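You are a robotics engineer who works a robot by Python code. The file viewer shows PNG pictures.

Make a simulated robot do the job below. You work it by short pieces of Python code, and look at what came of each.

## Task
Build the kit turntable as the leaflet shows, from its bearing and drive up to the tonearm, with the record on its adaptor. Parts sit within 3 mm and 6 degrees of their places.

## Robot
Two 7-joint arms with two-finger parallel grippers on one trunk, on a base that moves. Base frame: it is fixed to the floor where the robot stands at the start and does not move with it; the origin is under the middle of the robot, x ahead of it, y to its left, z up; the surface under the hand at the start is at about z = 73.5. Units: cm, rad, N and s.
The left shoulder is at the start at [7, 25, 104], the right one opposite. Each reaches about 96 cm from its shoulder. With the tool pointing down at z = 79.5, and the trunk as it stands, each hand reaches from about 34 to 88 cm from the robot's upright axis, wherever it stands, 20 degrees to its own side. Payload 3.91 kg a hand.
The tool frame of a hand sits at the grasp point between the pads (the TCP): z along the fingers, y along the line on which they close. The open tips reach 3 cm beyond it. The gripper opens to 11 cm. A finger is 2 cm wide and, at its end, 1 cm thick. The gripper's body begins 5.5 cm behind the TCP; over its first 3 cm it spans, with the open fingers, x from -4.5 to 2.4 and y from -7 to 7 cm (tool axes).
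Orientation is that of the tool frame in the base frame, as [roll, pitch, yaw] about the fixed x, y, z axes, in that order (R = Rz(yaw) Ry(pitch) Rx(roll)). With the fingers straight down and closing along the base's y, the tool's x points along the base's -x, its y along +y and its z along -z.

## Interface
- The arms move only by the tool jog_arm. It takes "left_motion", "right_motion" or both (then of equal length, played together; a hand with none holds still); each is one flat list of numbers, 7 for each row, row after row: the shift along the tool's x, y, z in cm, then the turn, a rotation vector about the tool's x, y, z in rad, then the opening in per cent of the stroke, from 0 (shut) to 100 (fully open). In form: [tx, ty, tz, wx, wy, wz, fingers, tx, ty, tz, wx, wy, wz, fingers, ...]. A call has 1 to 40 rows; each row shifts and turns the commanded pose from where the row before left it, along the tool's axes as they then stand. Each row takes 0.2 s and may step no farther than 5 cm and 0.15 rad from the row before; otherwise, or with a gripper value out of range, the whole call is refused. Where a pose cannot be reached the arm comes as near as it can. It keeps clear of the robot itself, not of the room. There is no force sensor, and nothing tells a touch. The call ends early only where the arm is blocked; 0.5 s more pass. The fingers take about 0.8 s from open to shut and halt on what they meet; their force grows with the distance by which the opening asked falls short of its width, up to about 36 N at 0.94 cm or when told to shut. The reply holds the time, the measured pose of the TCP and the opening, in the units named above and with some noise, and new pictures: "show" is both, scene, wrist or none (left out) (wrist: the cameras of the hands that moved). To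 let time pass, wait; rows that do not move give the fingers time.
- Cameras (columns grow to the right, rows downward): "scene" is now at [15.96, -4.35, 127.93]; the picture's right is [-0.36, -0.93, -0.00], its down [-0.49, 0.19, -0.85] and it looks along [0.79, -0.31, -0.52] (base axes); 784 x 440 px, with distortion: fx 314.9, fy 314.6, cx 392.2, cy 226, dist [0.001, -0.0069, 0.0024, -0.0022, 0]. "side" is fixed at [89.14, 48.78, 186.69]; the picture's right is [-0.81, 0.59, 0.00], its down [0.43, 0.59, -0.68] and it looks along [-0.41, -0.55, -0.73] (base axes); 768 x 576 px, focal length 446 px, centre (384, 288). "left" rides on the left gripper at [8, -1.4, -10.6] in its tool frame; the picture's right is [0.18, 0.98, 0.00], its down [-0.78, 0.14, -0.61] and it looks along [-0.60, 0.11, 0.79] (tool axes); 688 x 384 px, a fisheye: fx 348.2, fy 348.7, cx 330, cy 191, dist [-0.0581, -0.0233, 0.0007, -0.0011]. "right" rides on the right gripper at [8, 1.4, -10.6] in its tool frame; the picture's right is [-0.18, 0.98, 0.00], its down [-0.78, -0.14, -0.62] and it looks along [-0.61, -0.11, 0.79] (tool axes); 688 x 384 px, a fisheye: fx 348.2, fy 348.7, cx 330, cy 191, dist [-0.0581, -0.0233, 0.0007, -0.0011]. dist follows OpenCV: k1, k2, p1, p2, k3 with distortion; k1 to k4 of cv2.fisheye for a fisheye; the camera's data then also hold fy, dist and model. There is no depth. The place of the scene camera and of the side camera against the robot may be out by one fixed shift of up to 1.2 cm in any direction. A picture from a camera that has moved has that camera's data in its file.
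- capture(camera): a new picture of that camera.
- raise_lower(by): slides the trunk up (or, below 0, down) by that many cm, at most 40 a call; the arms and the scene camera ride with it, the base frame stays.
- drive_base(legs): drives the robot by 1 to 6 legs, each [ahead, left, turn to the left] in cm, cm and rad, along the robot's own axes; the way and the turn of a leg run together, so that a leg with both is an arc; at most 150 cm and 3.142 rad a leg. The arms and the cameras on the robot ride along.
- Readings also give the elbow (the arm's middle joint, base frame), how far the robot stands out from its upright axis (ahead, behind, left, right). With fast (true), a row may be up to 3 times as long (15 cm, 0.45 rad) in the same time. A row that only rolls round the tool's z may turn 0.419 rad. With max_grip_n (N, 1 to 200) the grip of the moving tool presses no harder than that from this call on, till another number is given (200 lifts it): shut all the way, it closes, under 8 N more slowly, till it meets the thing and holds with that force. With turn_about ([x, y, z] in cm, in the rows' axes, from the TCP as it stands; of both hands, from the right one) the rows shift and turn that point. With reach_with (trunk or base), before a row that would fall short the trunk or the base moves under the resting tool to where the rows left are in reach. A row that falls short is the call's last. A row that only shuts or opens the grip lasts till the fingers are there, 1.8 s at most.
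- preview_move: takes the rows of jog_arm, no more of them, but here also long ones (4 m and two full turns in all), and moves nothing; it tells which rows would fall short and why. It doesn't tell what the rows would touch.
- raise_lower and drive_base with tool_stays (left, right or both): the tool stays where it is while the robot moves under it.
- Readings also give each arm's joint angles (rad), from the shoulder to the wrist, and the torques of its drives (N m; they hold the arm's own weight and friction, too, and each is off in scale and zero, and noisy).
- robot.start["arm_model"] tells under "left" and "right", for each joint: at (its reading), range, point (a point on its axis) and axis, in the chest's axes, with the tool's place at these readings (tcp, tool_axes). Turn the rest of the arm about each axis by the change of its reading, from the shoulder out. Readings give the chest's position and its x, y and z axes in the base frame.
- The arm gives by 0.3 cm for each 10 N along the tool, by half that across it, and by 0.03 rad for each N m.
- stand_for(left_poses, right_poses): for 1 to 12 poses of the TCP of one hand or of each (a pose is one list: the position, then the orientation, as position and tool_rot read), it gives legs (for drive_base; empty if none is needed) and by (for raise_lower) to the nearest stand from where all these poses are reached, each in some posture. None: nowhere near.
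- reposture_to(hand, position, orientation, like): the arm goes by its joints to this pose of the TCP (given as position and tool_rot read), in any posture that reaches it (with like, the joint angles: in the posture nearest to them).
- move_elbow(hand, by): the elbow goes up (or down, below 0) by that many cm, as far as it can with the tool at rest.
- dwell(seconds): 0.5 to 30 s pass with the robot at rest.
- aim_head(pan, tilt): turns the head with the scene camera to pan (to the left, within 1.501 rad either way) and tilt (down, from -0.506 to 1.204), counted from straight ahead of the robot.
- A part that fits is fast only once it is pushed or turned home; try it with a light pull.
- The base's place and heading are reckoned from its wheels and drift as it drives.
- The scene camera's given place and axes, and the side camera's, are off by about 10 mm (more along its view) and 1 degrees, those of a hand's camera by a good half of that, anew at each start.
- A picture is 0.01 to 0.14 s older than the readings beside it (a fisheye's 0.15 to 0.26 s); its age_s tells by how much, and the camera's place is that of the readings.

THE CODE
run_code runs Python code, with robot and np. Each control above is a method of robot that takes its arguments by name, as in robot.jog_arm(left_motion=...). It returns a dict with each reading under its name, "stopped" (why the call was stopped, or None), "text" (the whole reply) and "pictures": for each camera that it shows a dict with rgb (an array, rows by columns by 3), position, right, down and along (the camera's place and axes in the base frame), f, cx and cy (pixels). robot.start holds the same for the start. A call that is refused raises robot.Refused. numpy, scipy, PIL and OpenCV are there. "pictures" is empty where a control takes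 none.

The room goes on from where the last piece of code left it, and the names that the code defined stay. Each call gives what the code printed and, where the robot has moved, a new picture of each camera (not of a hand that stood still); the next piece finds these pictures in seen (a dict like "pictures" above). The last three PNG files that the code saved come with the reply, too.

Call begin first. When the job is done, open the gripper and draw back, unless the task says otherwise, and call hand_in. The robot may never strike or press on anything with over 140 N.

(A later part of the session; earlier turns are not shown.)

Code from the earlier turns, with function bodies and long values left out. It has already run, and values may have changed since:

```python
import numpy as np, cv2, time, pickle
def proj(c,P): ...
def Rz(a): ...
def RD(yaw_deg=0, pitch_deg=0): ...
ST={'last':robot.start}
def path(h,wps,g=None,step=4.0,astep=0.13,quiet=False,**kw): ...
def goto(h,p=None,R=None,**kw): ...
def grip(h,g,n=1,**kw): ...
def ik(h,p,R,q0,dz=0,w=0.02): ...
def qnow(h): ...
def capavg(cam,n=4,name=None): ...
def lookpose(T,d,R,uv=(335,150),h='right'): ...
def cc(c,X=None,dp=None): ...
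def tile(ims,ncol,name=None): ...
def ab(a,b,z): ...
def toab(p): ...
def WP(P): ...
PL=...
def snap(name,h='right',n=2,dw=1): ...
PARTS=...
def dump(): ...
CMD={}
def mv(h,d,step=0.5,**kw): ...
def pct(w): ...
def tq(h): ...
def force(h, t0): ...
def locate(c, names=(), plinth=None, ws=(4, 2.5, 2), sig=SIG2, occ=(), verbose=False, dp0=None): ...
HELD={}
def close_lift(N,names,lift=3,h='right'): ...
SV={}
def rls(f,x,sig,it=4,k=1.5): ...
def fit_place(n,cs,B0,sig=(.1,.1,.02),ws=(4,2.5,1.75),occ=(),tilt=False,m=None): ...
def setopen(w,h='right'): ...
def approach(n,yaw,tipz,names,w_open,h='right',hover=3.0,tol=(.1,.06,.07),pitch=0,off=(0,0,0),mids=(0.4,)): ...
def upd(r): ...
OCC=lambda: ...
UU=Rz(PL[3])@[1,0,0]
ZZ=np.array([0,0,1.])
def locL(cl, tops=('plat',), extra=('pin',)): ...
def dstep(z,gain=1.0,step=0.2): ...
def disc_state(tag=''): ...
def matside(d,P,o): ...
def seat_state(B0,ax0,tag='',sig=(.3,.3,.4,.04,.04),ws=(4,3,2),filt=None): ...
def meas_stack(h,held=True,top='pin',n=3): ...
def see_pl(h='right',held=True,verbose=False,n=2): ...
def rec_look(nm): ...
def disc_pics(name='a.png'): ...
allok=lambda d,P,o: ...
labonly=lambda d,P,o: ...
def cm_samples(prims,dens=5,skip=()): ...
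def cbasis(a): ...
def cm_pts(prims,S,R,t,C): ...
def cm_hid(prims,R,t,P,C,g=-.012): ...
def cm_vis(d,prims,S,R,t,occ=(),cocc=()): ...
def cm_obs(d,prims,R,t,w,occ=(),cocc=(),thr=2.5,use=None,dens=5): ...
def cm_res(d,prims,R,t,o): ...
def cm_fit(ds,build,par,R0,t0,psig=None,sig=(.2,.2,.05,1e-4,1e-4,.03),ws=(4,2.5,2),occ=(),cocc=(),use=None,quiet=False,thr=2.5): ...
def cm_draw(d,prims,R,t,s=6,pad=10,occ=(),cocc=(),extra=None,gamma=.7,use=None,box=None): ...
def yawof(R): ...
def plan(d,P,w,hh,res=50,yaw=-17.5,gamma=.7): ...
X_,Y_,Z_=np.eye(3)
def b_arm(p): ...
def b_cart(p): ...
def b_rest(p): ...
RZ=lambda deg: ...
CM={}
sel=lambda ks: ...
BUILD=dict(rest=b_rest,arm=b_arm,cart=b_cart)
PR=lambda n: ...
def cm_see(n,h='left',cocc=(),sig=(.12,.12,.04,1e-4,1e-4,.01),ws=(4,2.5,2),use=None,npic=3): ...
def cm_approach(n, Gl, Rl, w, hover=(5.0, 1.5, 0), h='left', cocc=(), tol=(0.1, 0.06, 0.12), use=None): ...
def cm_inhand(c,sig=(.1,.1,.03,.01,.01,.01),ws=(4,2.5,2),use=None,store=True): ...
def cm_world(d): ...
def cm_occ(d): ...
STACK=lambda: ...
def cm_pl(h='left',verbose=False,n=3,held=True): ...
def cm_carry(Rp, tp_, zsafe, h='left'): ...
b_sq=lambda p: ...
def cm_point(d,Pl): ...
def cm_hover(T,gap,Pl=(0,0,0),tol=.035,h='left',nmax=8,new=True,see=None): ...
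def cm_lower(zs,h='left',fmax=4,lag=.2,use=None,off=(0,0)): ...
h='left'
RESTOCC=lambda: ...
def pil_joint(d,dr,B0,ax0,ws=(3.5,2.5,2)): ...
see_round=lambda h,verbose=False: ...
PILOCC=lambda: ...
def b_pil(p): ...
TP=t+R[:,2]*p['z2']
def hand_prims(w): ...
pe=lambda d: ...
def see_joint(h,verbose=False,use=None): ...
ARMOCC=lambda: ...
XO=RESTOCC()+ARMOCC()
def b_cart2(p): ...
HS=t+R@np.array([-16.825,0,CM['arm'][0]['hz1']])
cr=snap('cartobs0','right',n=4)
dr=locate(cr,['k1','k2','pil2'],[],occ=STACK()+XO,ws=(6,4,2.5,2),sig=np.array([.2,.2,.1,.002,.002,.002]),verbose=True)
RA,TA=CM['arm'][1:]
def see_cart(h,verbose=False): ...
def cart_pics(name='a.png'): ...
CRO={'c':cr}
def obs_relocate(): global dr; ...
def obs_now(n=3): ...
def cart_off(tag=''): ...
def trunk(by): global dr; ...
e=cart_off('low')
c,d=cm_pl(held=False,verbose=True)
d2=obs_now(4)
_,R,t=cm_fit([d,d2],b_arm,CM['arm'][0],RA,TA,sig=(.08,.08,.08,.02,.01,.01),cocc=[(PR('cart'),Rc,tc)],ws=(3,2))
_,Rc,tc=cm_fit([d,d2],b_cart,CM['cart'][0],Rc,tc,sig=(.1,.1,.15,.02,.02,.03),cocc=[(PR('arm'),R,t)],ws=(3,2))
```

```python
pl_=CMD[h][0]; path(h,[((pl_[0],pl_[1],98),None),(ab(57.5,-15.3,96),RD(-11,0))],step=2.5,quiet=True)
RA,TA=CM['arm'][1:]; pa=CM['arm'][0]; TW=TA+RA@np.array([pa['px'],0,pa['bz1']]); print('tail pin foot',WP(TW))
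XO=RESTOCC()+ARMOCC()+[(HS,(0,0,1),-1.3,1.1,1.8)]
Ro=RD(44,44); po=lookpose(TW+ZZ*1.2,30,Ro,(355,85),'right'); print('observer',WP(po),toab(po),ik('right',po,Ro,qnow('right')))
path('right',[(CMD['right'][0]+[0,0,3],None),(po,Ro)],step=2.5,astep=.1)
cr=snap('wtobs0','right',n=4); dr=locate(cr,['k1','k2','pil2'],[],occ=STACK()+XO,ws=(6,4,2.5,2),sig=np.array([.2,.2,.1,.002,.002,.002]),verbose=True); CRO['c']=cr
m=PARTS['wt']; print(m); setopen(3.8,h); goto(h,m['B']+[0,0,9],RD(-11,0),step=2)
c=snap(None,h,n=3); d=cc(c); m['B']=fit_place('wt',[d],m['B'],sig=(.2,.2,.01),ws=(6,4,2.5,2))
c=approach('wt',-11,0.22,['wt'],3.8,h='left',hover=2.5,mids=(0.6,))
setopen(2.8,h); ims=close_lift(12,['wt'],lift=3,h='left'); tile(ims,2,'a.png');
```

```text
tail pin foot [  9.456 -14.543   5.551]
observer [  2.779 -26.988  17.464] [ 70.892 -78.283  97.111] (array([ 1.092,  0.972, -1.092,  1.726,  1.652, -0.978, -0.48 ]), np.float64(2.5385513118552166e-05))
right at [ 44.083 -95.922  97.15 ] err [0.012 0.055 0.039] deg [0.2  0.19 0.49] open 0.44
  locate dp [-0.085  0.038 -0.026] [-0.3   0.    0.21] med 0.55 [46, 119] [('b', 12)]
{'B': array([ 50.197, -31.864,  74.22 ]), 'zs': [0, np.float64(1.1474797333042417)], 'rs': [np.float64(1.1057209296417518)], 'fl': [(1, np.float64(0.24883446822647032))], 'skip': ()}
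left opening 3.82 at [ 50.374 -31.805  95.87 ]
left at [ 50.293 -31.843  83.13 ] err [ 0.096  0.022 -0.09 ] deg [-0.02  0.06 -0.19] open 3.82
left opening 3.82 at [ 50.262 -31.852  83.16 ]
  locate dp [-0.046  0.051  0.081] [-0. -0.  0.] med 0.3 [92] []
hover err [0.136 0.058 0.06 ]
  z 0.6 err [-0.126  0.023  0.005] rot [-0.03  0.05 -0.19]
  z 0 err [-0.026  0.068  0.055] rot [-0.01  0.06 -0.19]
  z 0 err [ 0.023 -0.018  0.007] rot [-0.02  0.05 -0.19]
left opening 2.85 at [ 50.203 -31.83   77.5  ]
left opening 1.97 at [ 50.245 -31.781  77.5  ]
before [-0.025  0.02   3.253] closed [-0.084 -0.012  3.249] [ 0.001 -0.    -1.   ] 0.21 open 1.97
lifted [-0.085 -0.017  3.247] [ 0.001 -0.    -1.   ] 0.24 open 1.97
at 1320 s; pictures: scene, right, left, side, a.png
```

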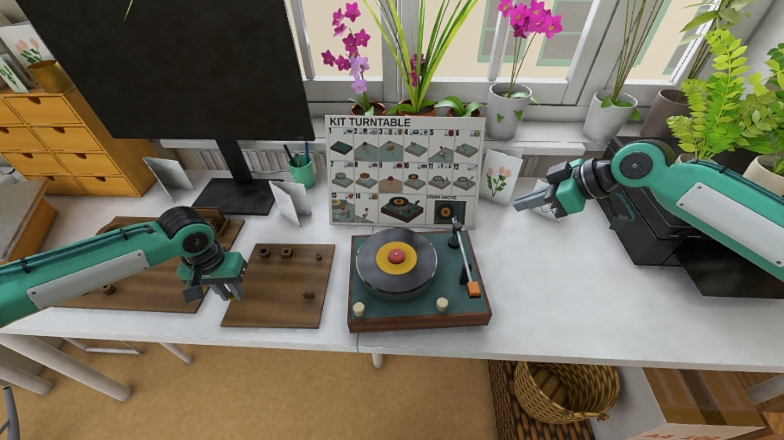

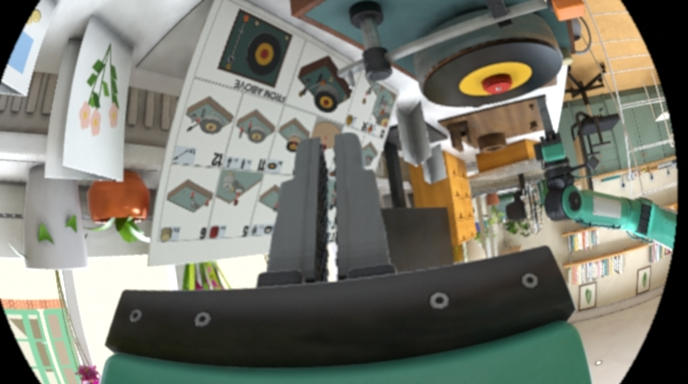

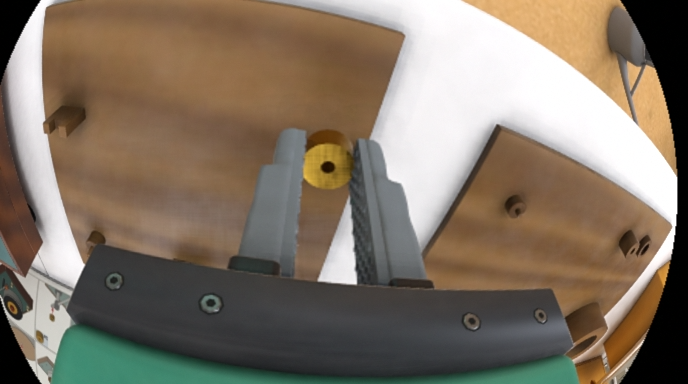

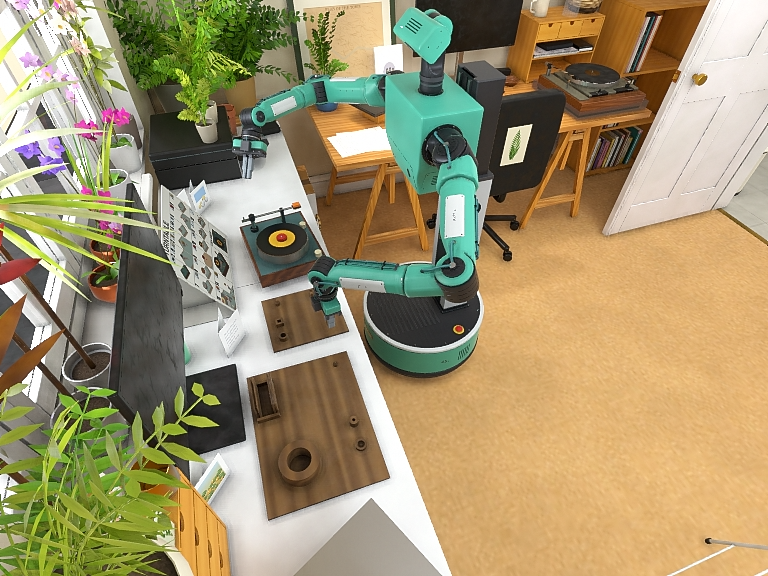

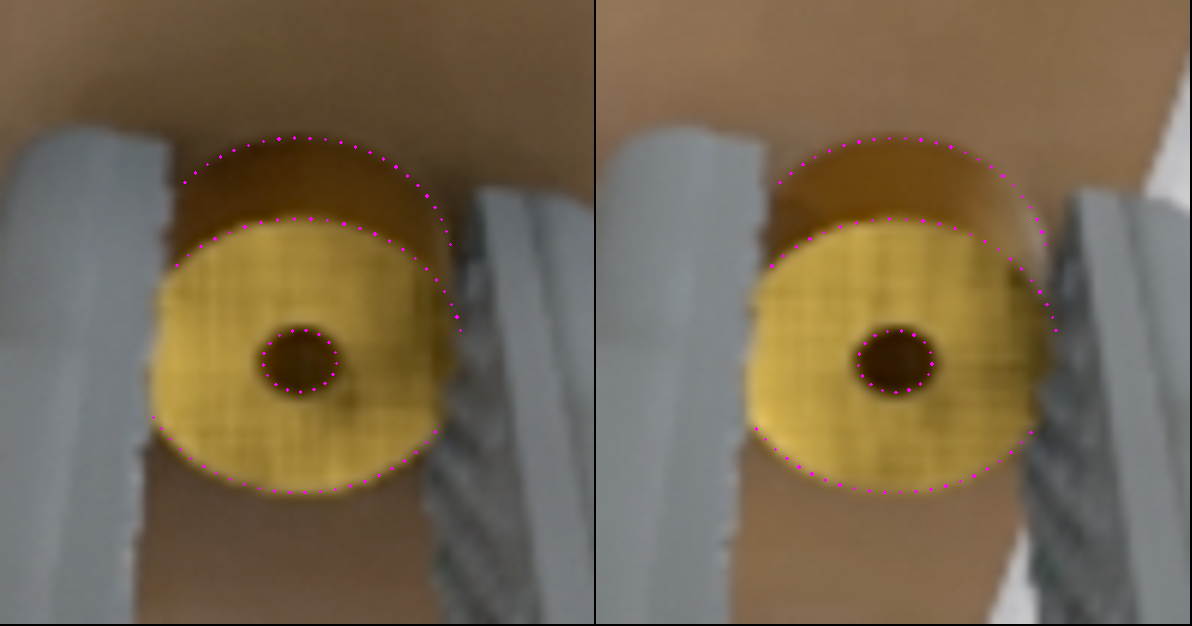

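```python
b_wt=lambda p:[('c',(0,0,0),Z_,p['h'],p['r']),('c',(0,0,p['h']-.001),Z_,.001,p['rh'])]
BUILD['wt']=b_wt; CM['wt']=[dict(h=1.147,r=1.105,rh=.28),np.eye(3),np.zeros(3)]
HELD.update(t=HELD['B'],R=RD(0,0).T.copy())
cm_carry(RZ(-11),TW+ZZ*2.8,91)
TL=[0,6,7]
def see_wt(h,verbose=False):
    c,d=cm_pl(h,verbose=verbose); Rw,tw=cm_world(d); d2=obs_now(3); ho=[(hand_prims(c['open']+.2),d['tR_'],d['tp_'])]
    _,Rf,tf=cm_fit([d,d2],b_arm,CM['arm'][0],RA,TA,sig=(.1,.1,.1,1e-4,1e-4,1e-4),ws=(2.5,2),cocc=ho+[(PR('wt')[:1],Rw,tw)],quiet=not verbose,use=TL)
    _,R2,t2=cm_fit([d,d2],b_wt,CM['wt'][0],Rw,tw,sig=(.08,.06,.08,1e-4,1e-4,1e-4),ws=(2.5,2),cocc=ho+[(PR('arm'),Rf,tf)],quiet=not verbose,use=[0])
    print('      tail moved',((tf-TA)@Rz(PL[3])).round(2),'weight vs left only',((t2-tw)@Rz(PL[3])).round(2))
    SV.update(d2=d2,R2=R2,t2=t2,Rf=Rf,tf=tf,ho=ho,dl=d); d=dict(d); d['tp_']=d['tp_']+(t2-tw)-(tf-TA); return c,d
def wt_pics(name='a.png'):
    out=[]
    for d,s in ((SV['dl'],6),(SV['d2'],11)):
        S=cm_samples(PR('arm'),7); P,T_,v=cm_vis(d,PR('arm'),S,SV['Rf'],SV['tf'],cocc=SV['ho']+[(PR('wt')[:1],SV['R2'],SV['t2'])]); v&=np.isin(S[:,0],TL); u=proj(d,TW+ZZ*1.5-UU*.8)[0]; r=420//s
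        out.append(cm_draw(d,PR('wt'),SV['R2'],SV['t2'],s=s,cocc=SV['ho'],extra=proj(d,P[v]),box=(u[0]-r,u[1]-r,u[0]+r,u[1]+r)))
    tile(out,2,name)
def wt_off(tag='',verbose=False):
    c,d=see_wt(h,verbose); SV.update(c=c,d=d); e=(cm_point(d,(0,0,0))-TW)@Rz(PL[3]); print(tag,'off u,v,z',e); return e
e=wt_off('hover',True); wt_pics()
```

```text
left at [ 52.833 -84.966  91.14 ] err [-0.086  0.037 -0.105] deg [-0.19 -0.2  -0.13] open 1.97
  locate dp [ 0.005  0.035 -0.106] [-0.02  0.01 -0.06] med 0.39 [58] [('b', 21), ('r', 11)]
  pts [92, 137] med 0.38
  pts [36, 22] med 0.23
      tail moved [-0.07 -0.03  0.13] weight vs left only [-0.05 -0.01  0.1 ]
hover off u,v,z [-0.048  0.057  2.517]
at 1329 s; pictures: scene, left, side, a.png
```

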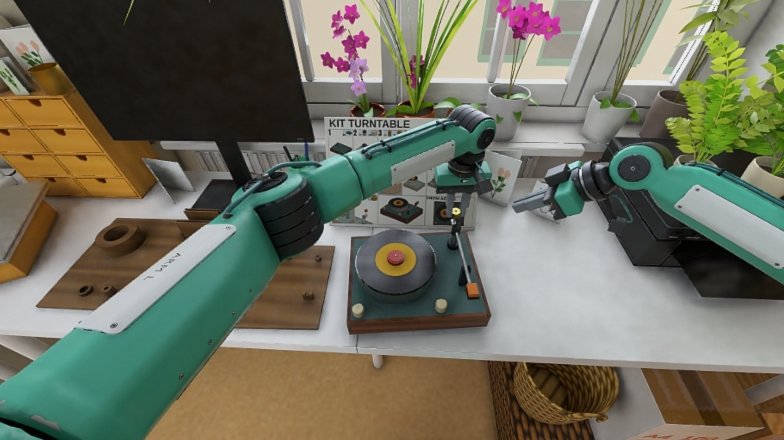

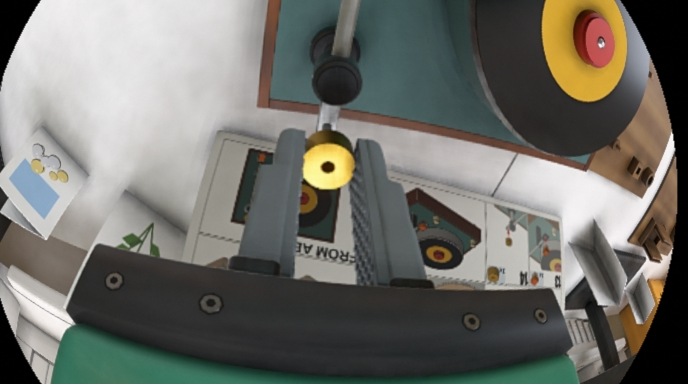

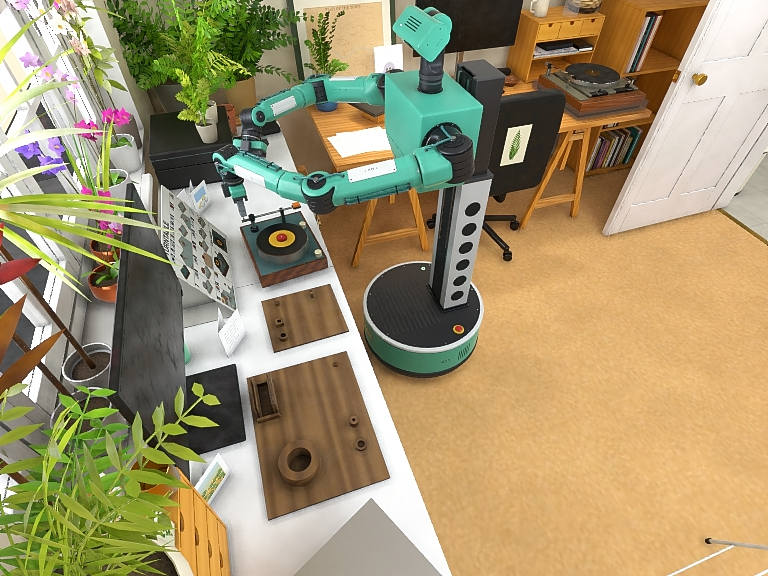

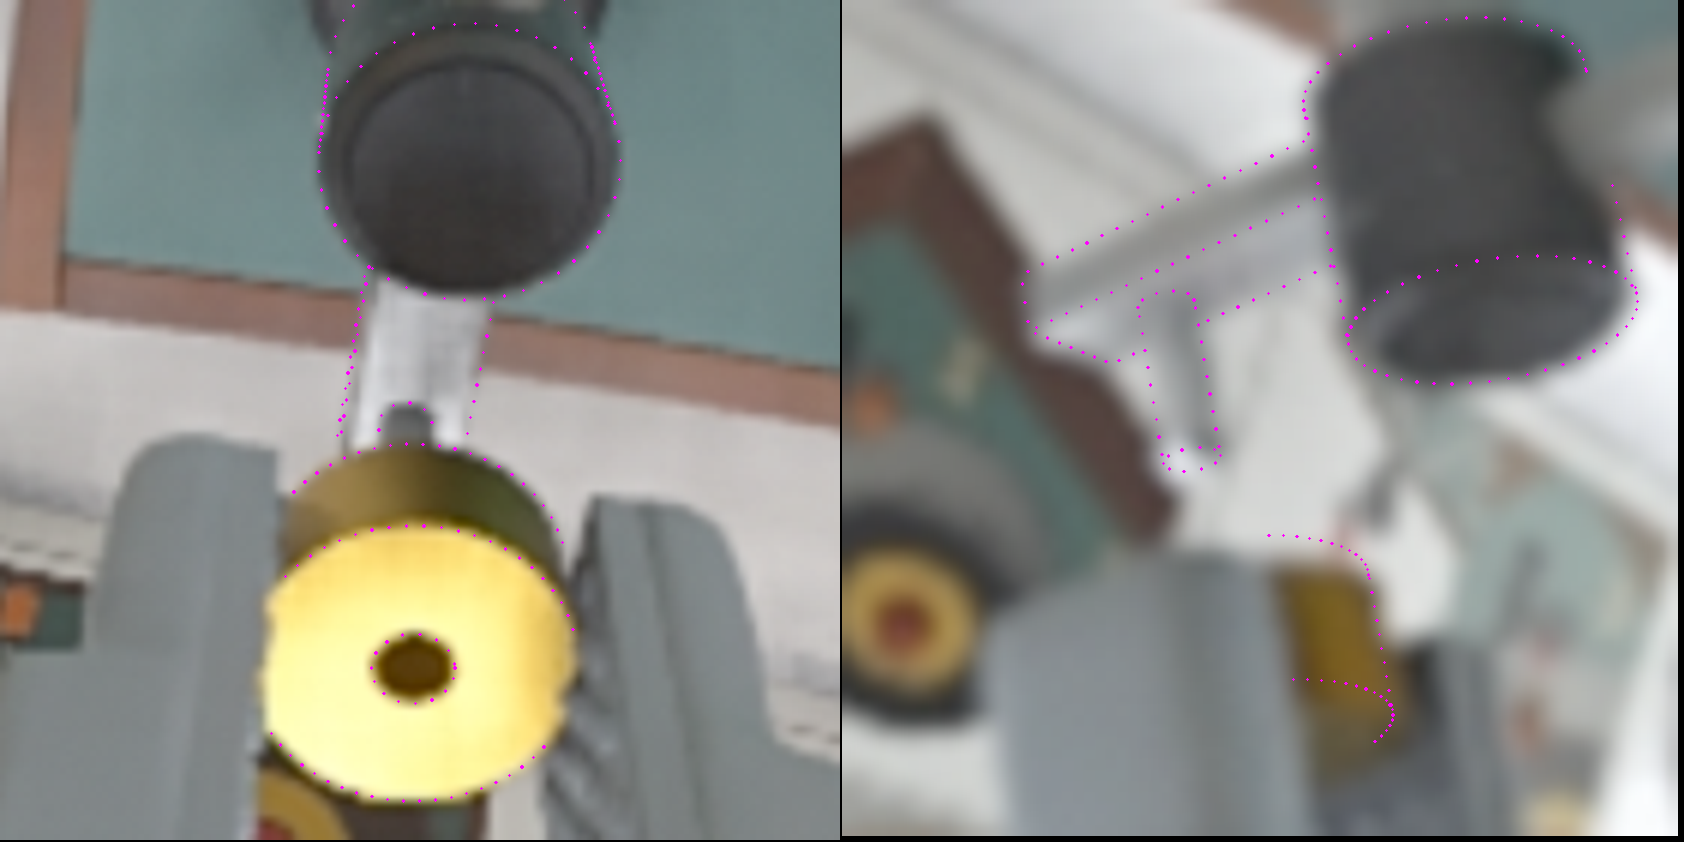

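```python
def shifted(d,x):
    e=dict(d); e['position']=d['position']+x; e['tp_']=d['tp_']+x; return e
def wt_solve(c,d,d2,ws=(4.5,3,2)):
    pa_=PR('arm'); pw=PR('wt'); xr=np.zeros(3); x=np.zeros(3)
    Rw,tw=cm_world(d); ho=[(hand_prims(c['open']+.2),d['tR_'],d['tp_'])]
    _,_,tf=cm_fit([d2],b_arm,CM['arm'][0],RA,TA,sig=(.08,.08,.08,1e-4,1e-4,1e-4),ws=(2.5,2),cocc=ho+[(pw[:1],Rw,tw)],quiet=True,use=TL); d2=shifted(d2,TA-tf)
    for w in ws:
        dl=shifted(d,x); Rw,tw=cm_world(dl); ho=[(hand_prims(c['open']+.1),dl['tR_'],dl['tp_'])]
        oL=cm_obs(dl,pa_,RA,TA,min(w,2.5),cocc=[(pw[:1],Rw,tw)],use=TL,dens=8); oR=cm_obs(d2,pw,Rw,tw,w,cocc=ho+[(pa_,RA,TA)],use=[0],dens=12)
        x,r=rls(lambda x:np.r_[cm_res(shifted(d,x),pa_,RA,TA,oL)/.8,cm_res(d2,pw,Rw,cm_world(shifted(d,x))[1],oR)/.5],x,[.15,.15,.15],k=1.)
    dl=shifted(d,x); Rw,tw=cm_world(dl); SV.update(d2=d2,R2=Rw,t2=tw,Rf=RA,tf=TA,ho=[(hand_prims(c['open']+.1),dl['tR_'],dl['tp_'])],dl=dl)
    print('      left shift',(x@Rz(PL[3])).round(2),'tail in right view',((tf-TA)@Rz(PL[3])).round(2),len(oL[0]),len(oR[0])); return dl
def see_wt(h,verbose=False):
    c,d=cm_pl(h,verbose=verbose); return c,wt_solve(c,d,obs_now(3))
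e=wt_off('hover',True); wt_pics()
```

```text
locate dp [-0.014  0.034 -0.061] [-0.    0.01 -0.06] med 0.34 [59] [('b', 21), ('r', 11)]
      left shift [-0.04  0.01  0.15] tail in right view [-0.    0.07  0.07] 142 51
hover off u,v,z [-0.136  0.035  2.752]
at 1329 s; pictures: scene, side, a.png
```

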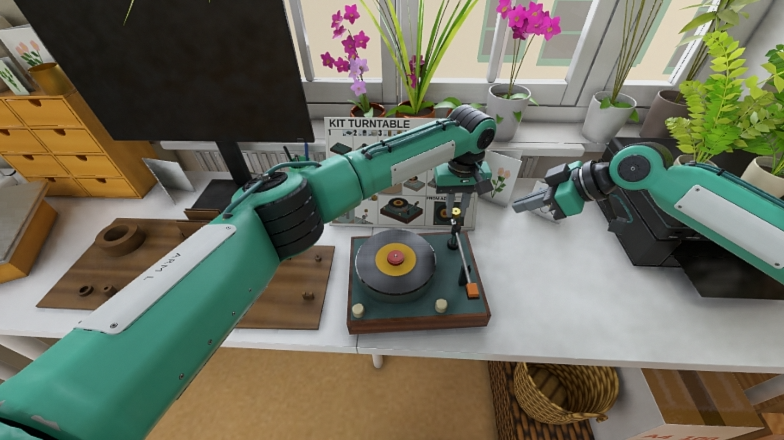

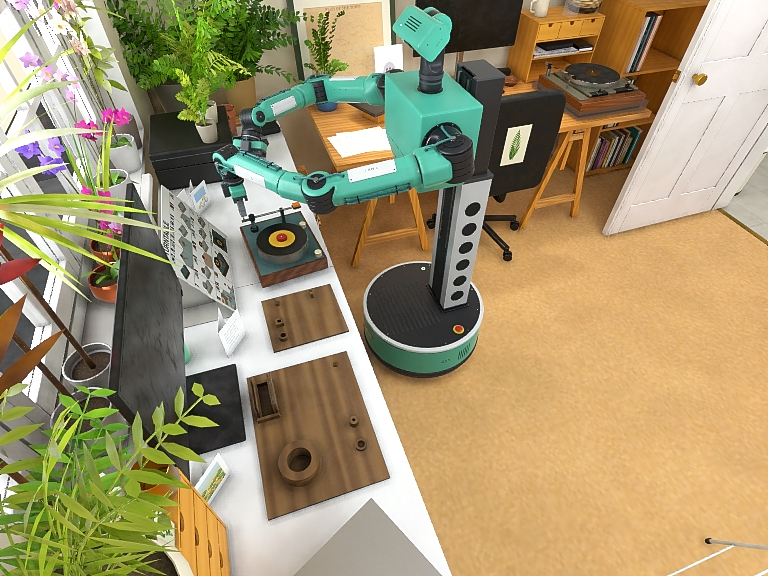

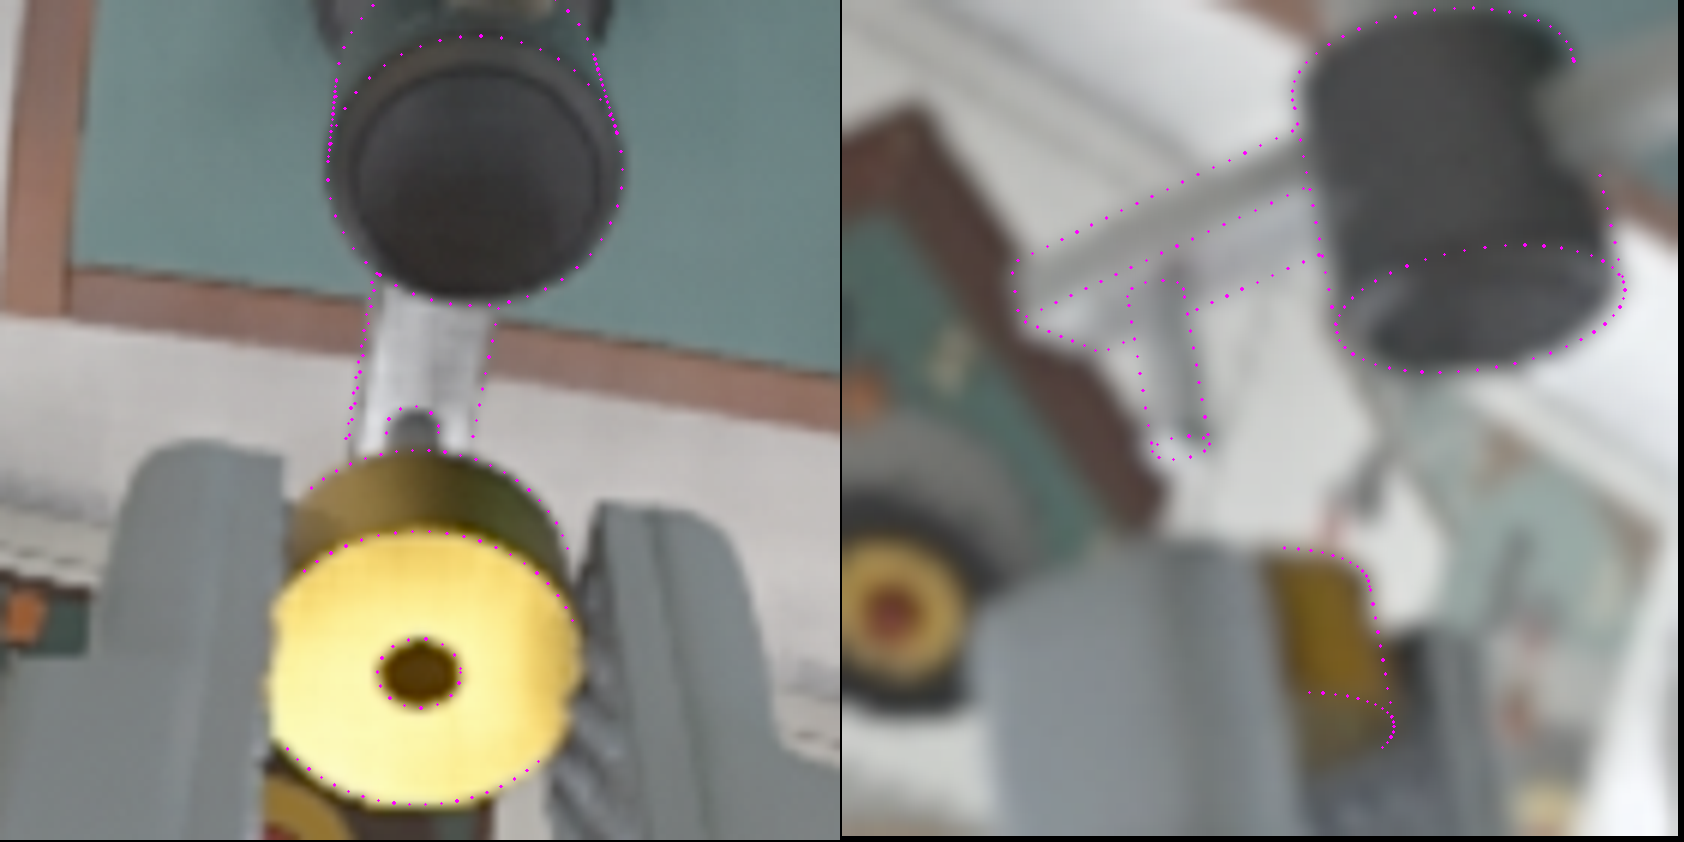

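```python
c,d=cm_hover(TW,1.85,tol=.04,see=see_wt,nmax=9); wt_pics()
```

```text
locate dp [ 0.001  0.027 -0.112] [-0.01  0.01 -0.06] med 0.32 [58] [('b', 21), ('r', 11)]
      left shift [-0.06  0.01  0.2 ] tail in right view [-0.    0.07  0.07] 145 52
  off u,v,z [-0.132  0.037  2.753] yaw -11.19 tilt [-0.22  0.04]
      left shift [-0.01  0.01  0.14] tail in right view [-0.    0.08  0.06] 128 49
  off u,v,z [-0.012 -0.026  1.935] yaw -11.20 tilt [-0.23  0.04]
at 1331 s; pictures: scene, left, side, a.png
```

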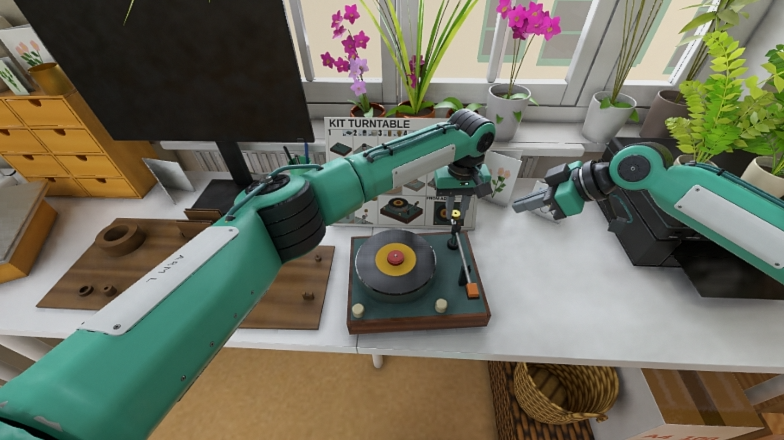

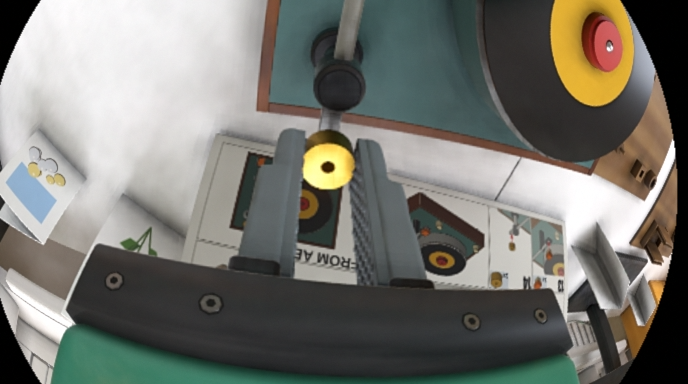

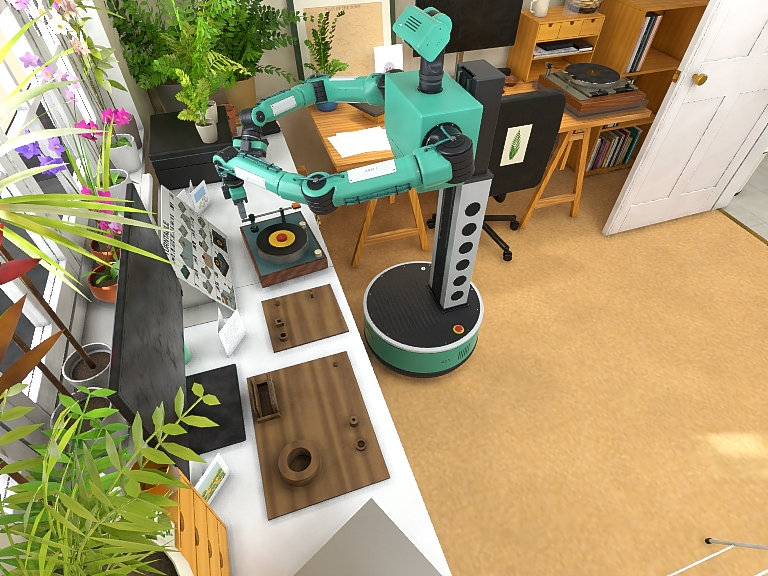

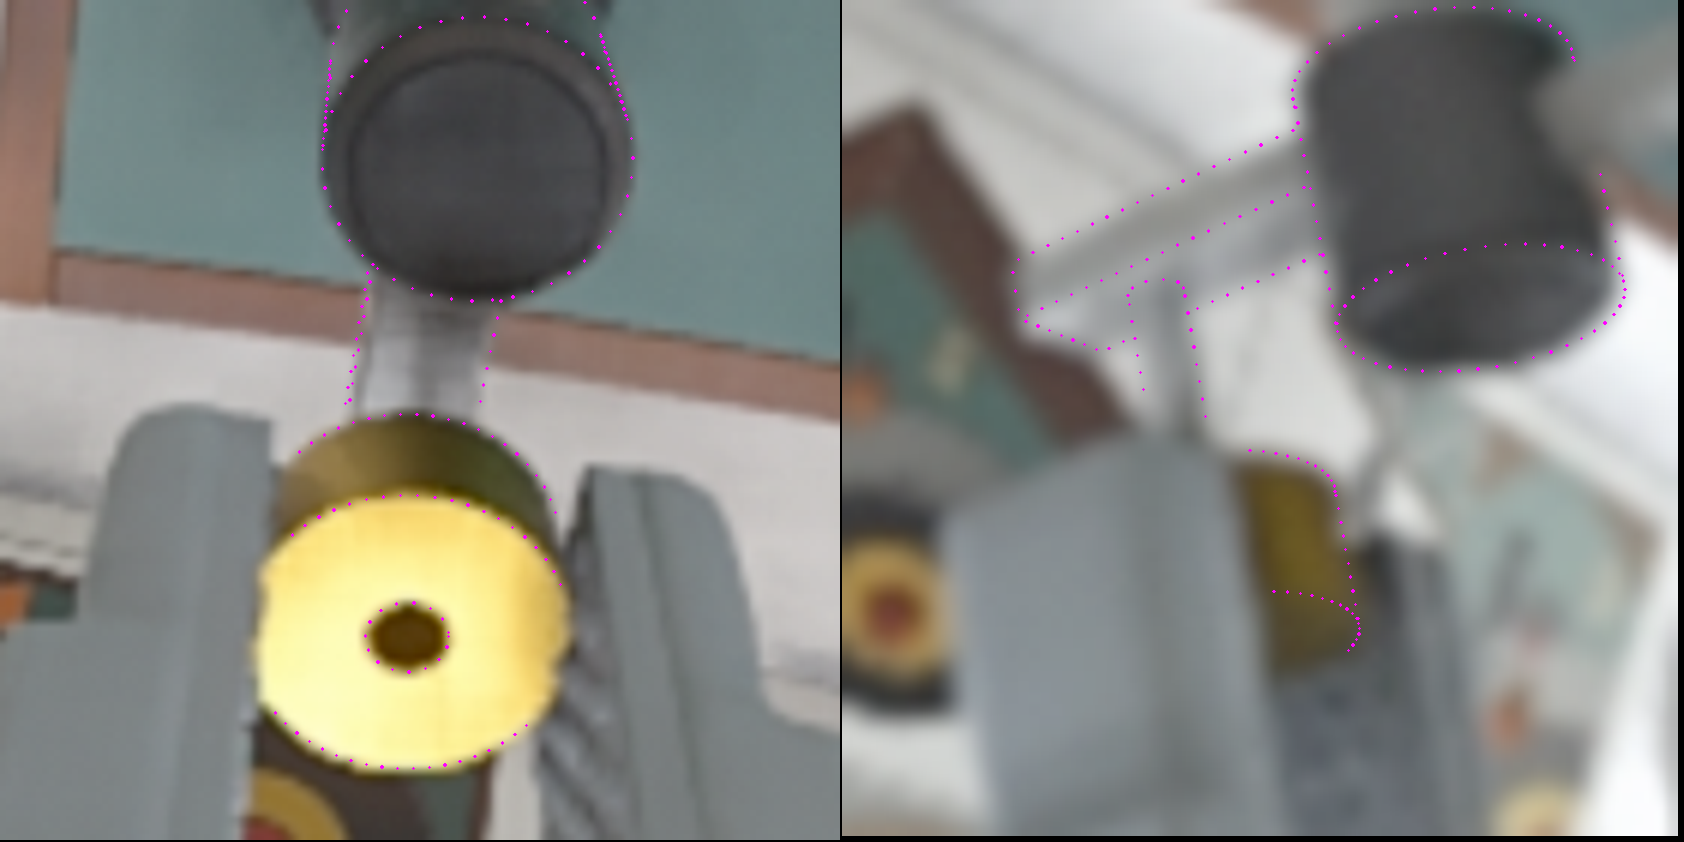

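```python
def orange_px():
    a=capavg('side',2)['rgb'].astype(float)[195:215,286:306]; w=np.clip(a[...,0]-1.3*a[...,1]-.3*a[...,2],0,None)*(a[...,0]>130); ys,xs=np.mgrid[195:215,286:306]
    return np.array([(xs*w).sum(),(ys*w).sum()])/w.sum()
o0=orange_px(); print(o0); t0=tq(h)
for by in (-0.45,-0.35,-0.5,-0.4):
    trunk(by); e=wt_off(); do=orange_px()-o0; print('      headshell px',do.round(2),'F',force(h,t0).round(1))
    if np.abs(do).max()>0.6: print('arm tips'); break
wt_pics()
```

```text
[295.541 204.418]
   trunk -0.45 read -0.5 None
      left shift [-0.02  0.01  0.16] tail in right view [-0.01  0.01 -0.  ] 123 47
 off u,v,z [-0.018 -0.064  1.463]
      headshell px [-0.08  0.38] F [-0.1 -0.2  0.1]
   trunk -0.35 read -0.21 None
      left shift [-0.    0.03  0.16] tail in right view [-0.02  0.03 -0.01] 115 44
 off u,v,z [ 0.01  -0.033  1.057]
      headshell px [-0.24  0.75] F [-0.2 -0.4 -0.5]
arm tips
at 1335 s; pictures: scene, right, left, side, a.png
```

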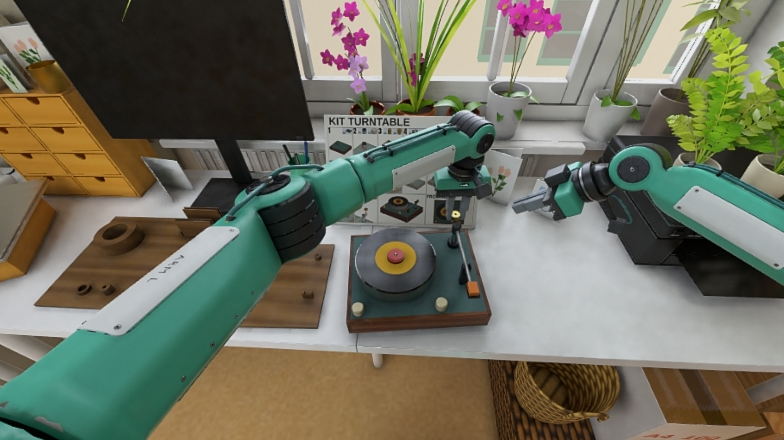

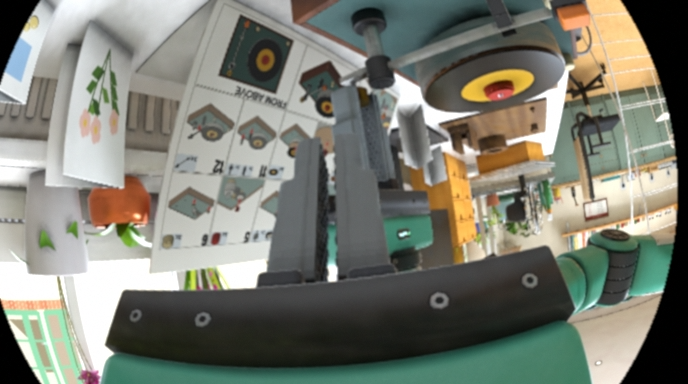

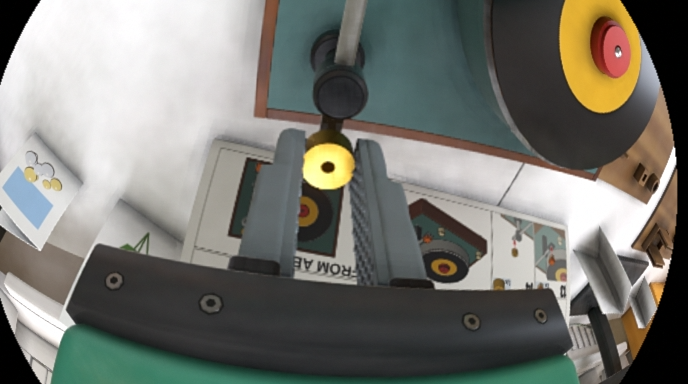

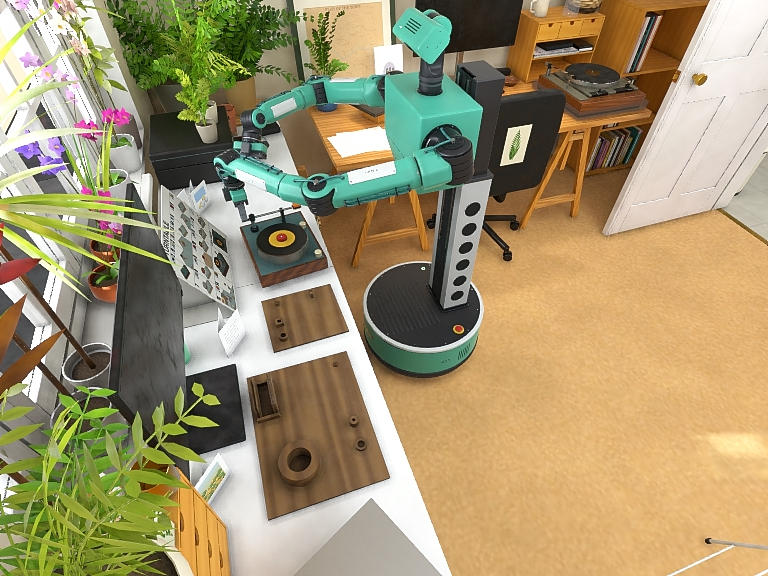

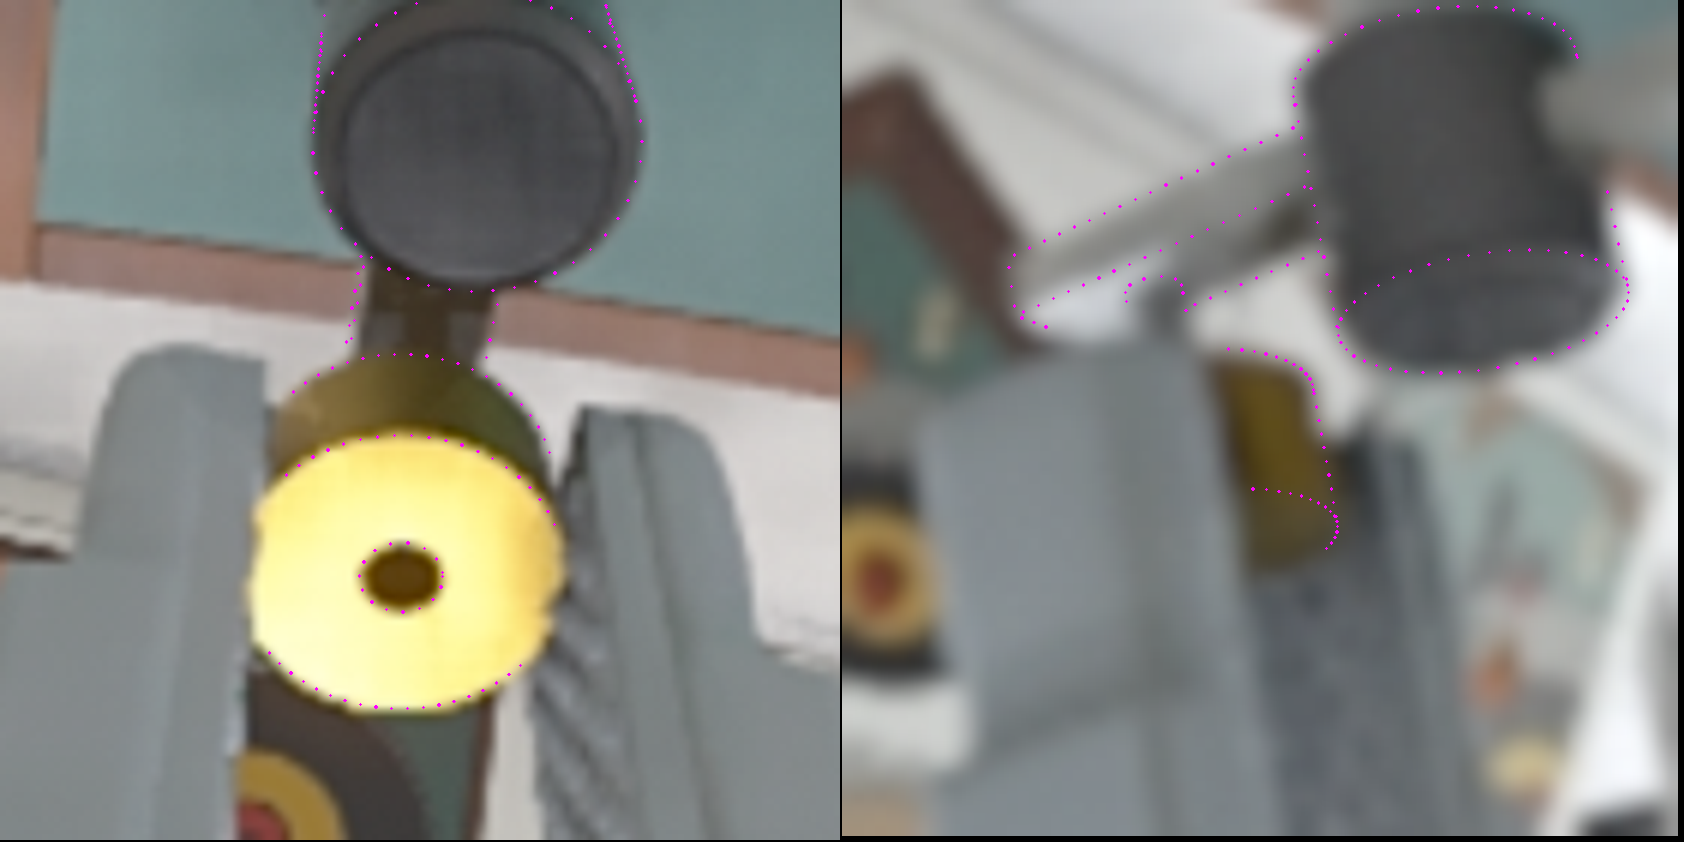

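```python
def arm_pitch():
    _,R,t=cm_fit([SV['d2']],b_arm,CM['arm'][0],RA,TA,sig=(.03,.03,.03,1e-4,.02,1e-4),ws=(4,2.5,2),cocc=SV['ho']+[(PR('cart'),*CM['cart'][1:])],quiet=True,use=[0,1,2,3,4,5,6])
    return float(((t+R@np.array([-16.8,0,1.1]))-(TA+RA@np.array([-16.8,0,1.1])))[2])
print('headshell rise',round(arm_pitch(),2))
cm_draw(SV['d2'],PR('arm'),RA,TA,s=5,box=(320,0,610,110),cocc=SV['ho']).save('b.png')
if abs(arm_pitch())<0.2:
    for by in (-0.45,-0.42):
        trunk(by); e=wt_off(); ap=arm_pitch(); print('      headshell rise %.2f'%ap,'F',force(h,t0).round(1))
        if abs(ap)>0.25: print('arm tips'); break
wt_pics()
```

```text
headshell rise -0.11
   trunk -0.45 read -0.43 None
      left shift [-0.01  0.02  0.18] tail in right view [-0.01  0.03 -0.  ] 116 46
 off u,v,z [ 0.028 -0.055  0.645]
      headshell rise -0.09 F [-0.2 -0.6 -0.2]
   trunk -0.42 read -0.48 None
      left shift [0.03 0.03 0.04] tail in right view [ 0.    0.   -0.02] 106 43
 off u,v,z [ 0.043 -0.026  0.139]
      headshell rise -0.12 F [-0.3 -0.5  0. ]
at 1338 s; pictures: scene, right, left, side, b.png, a.png
```

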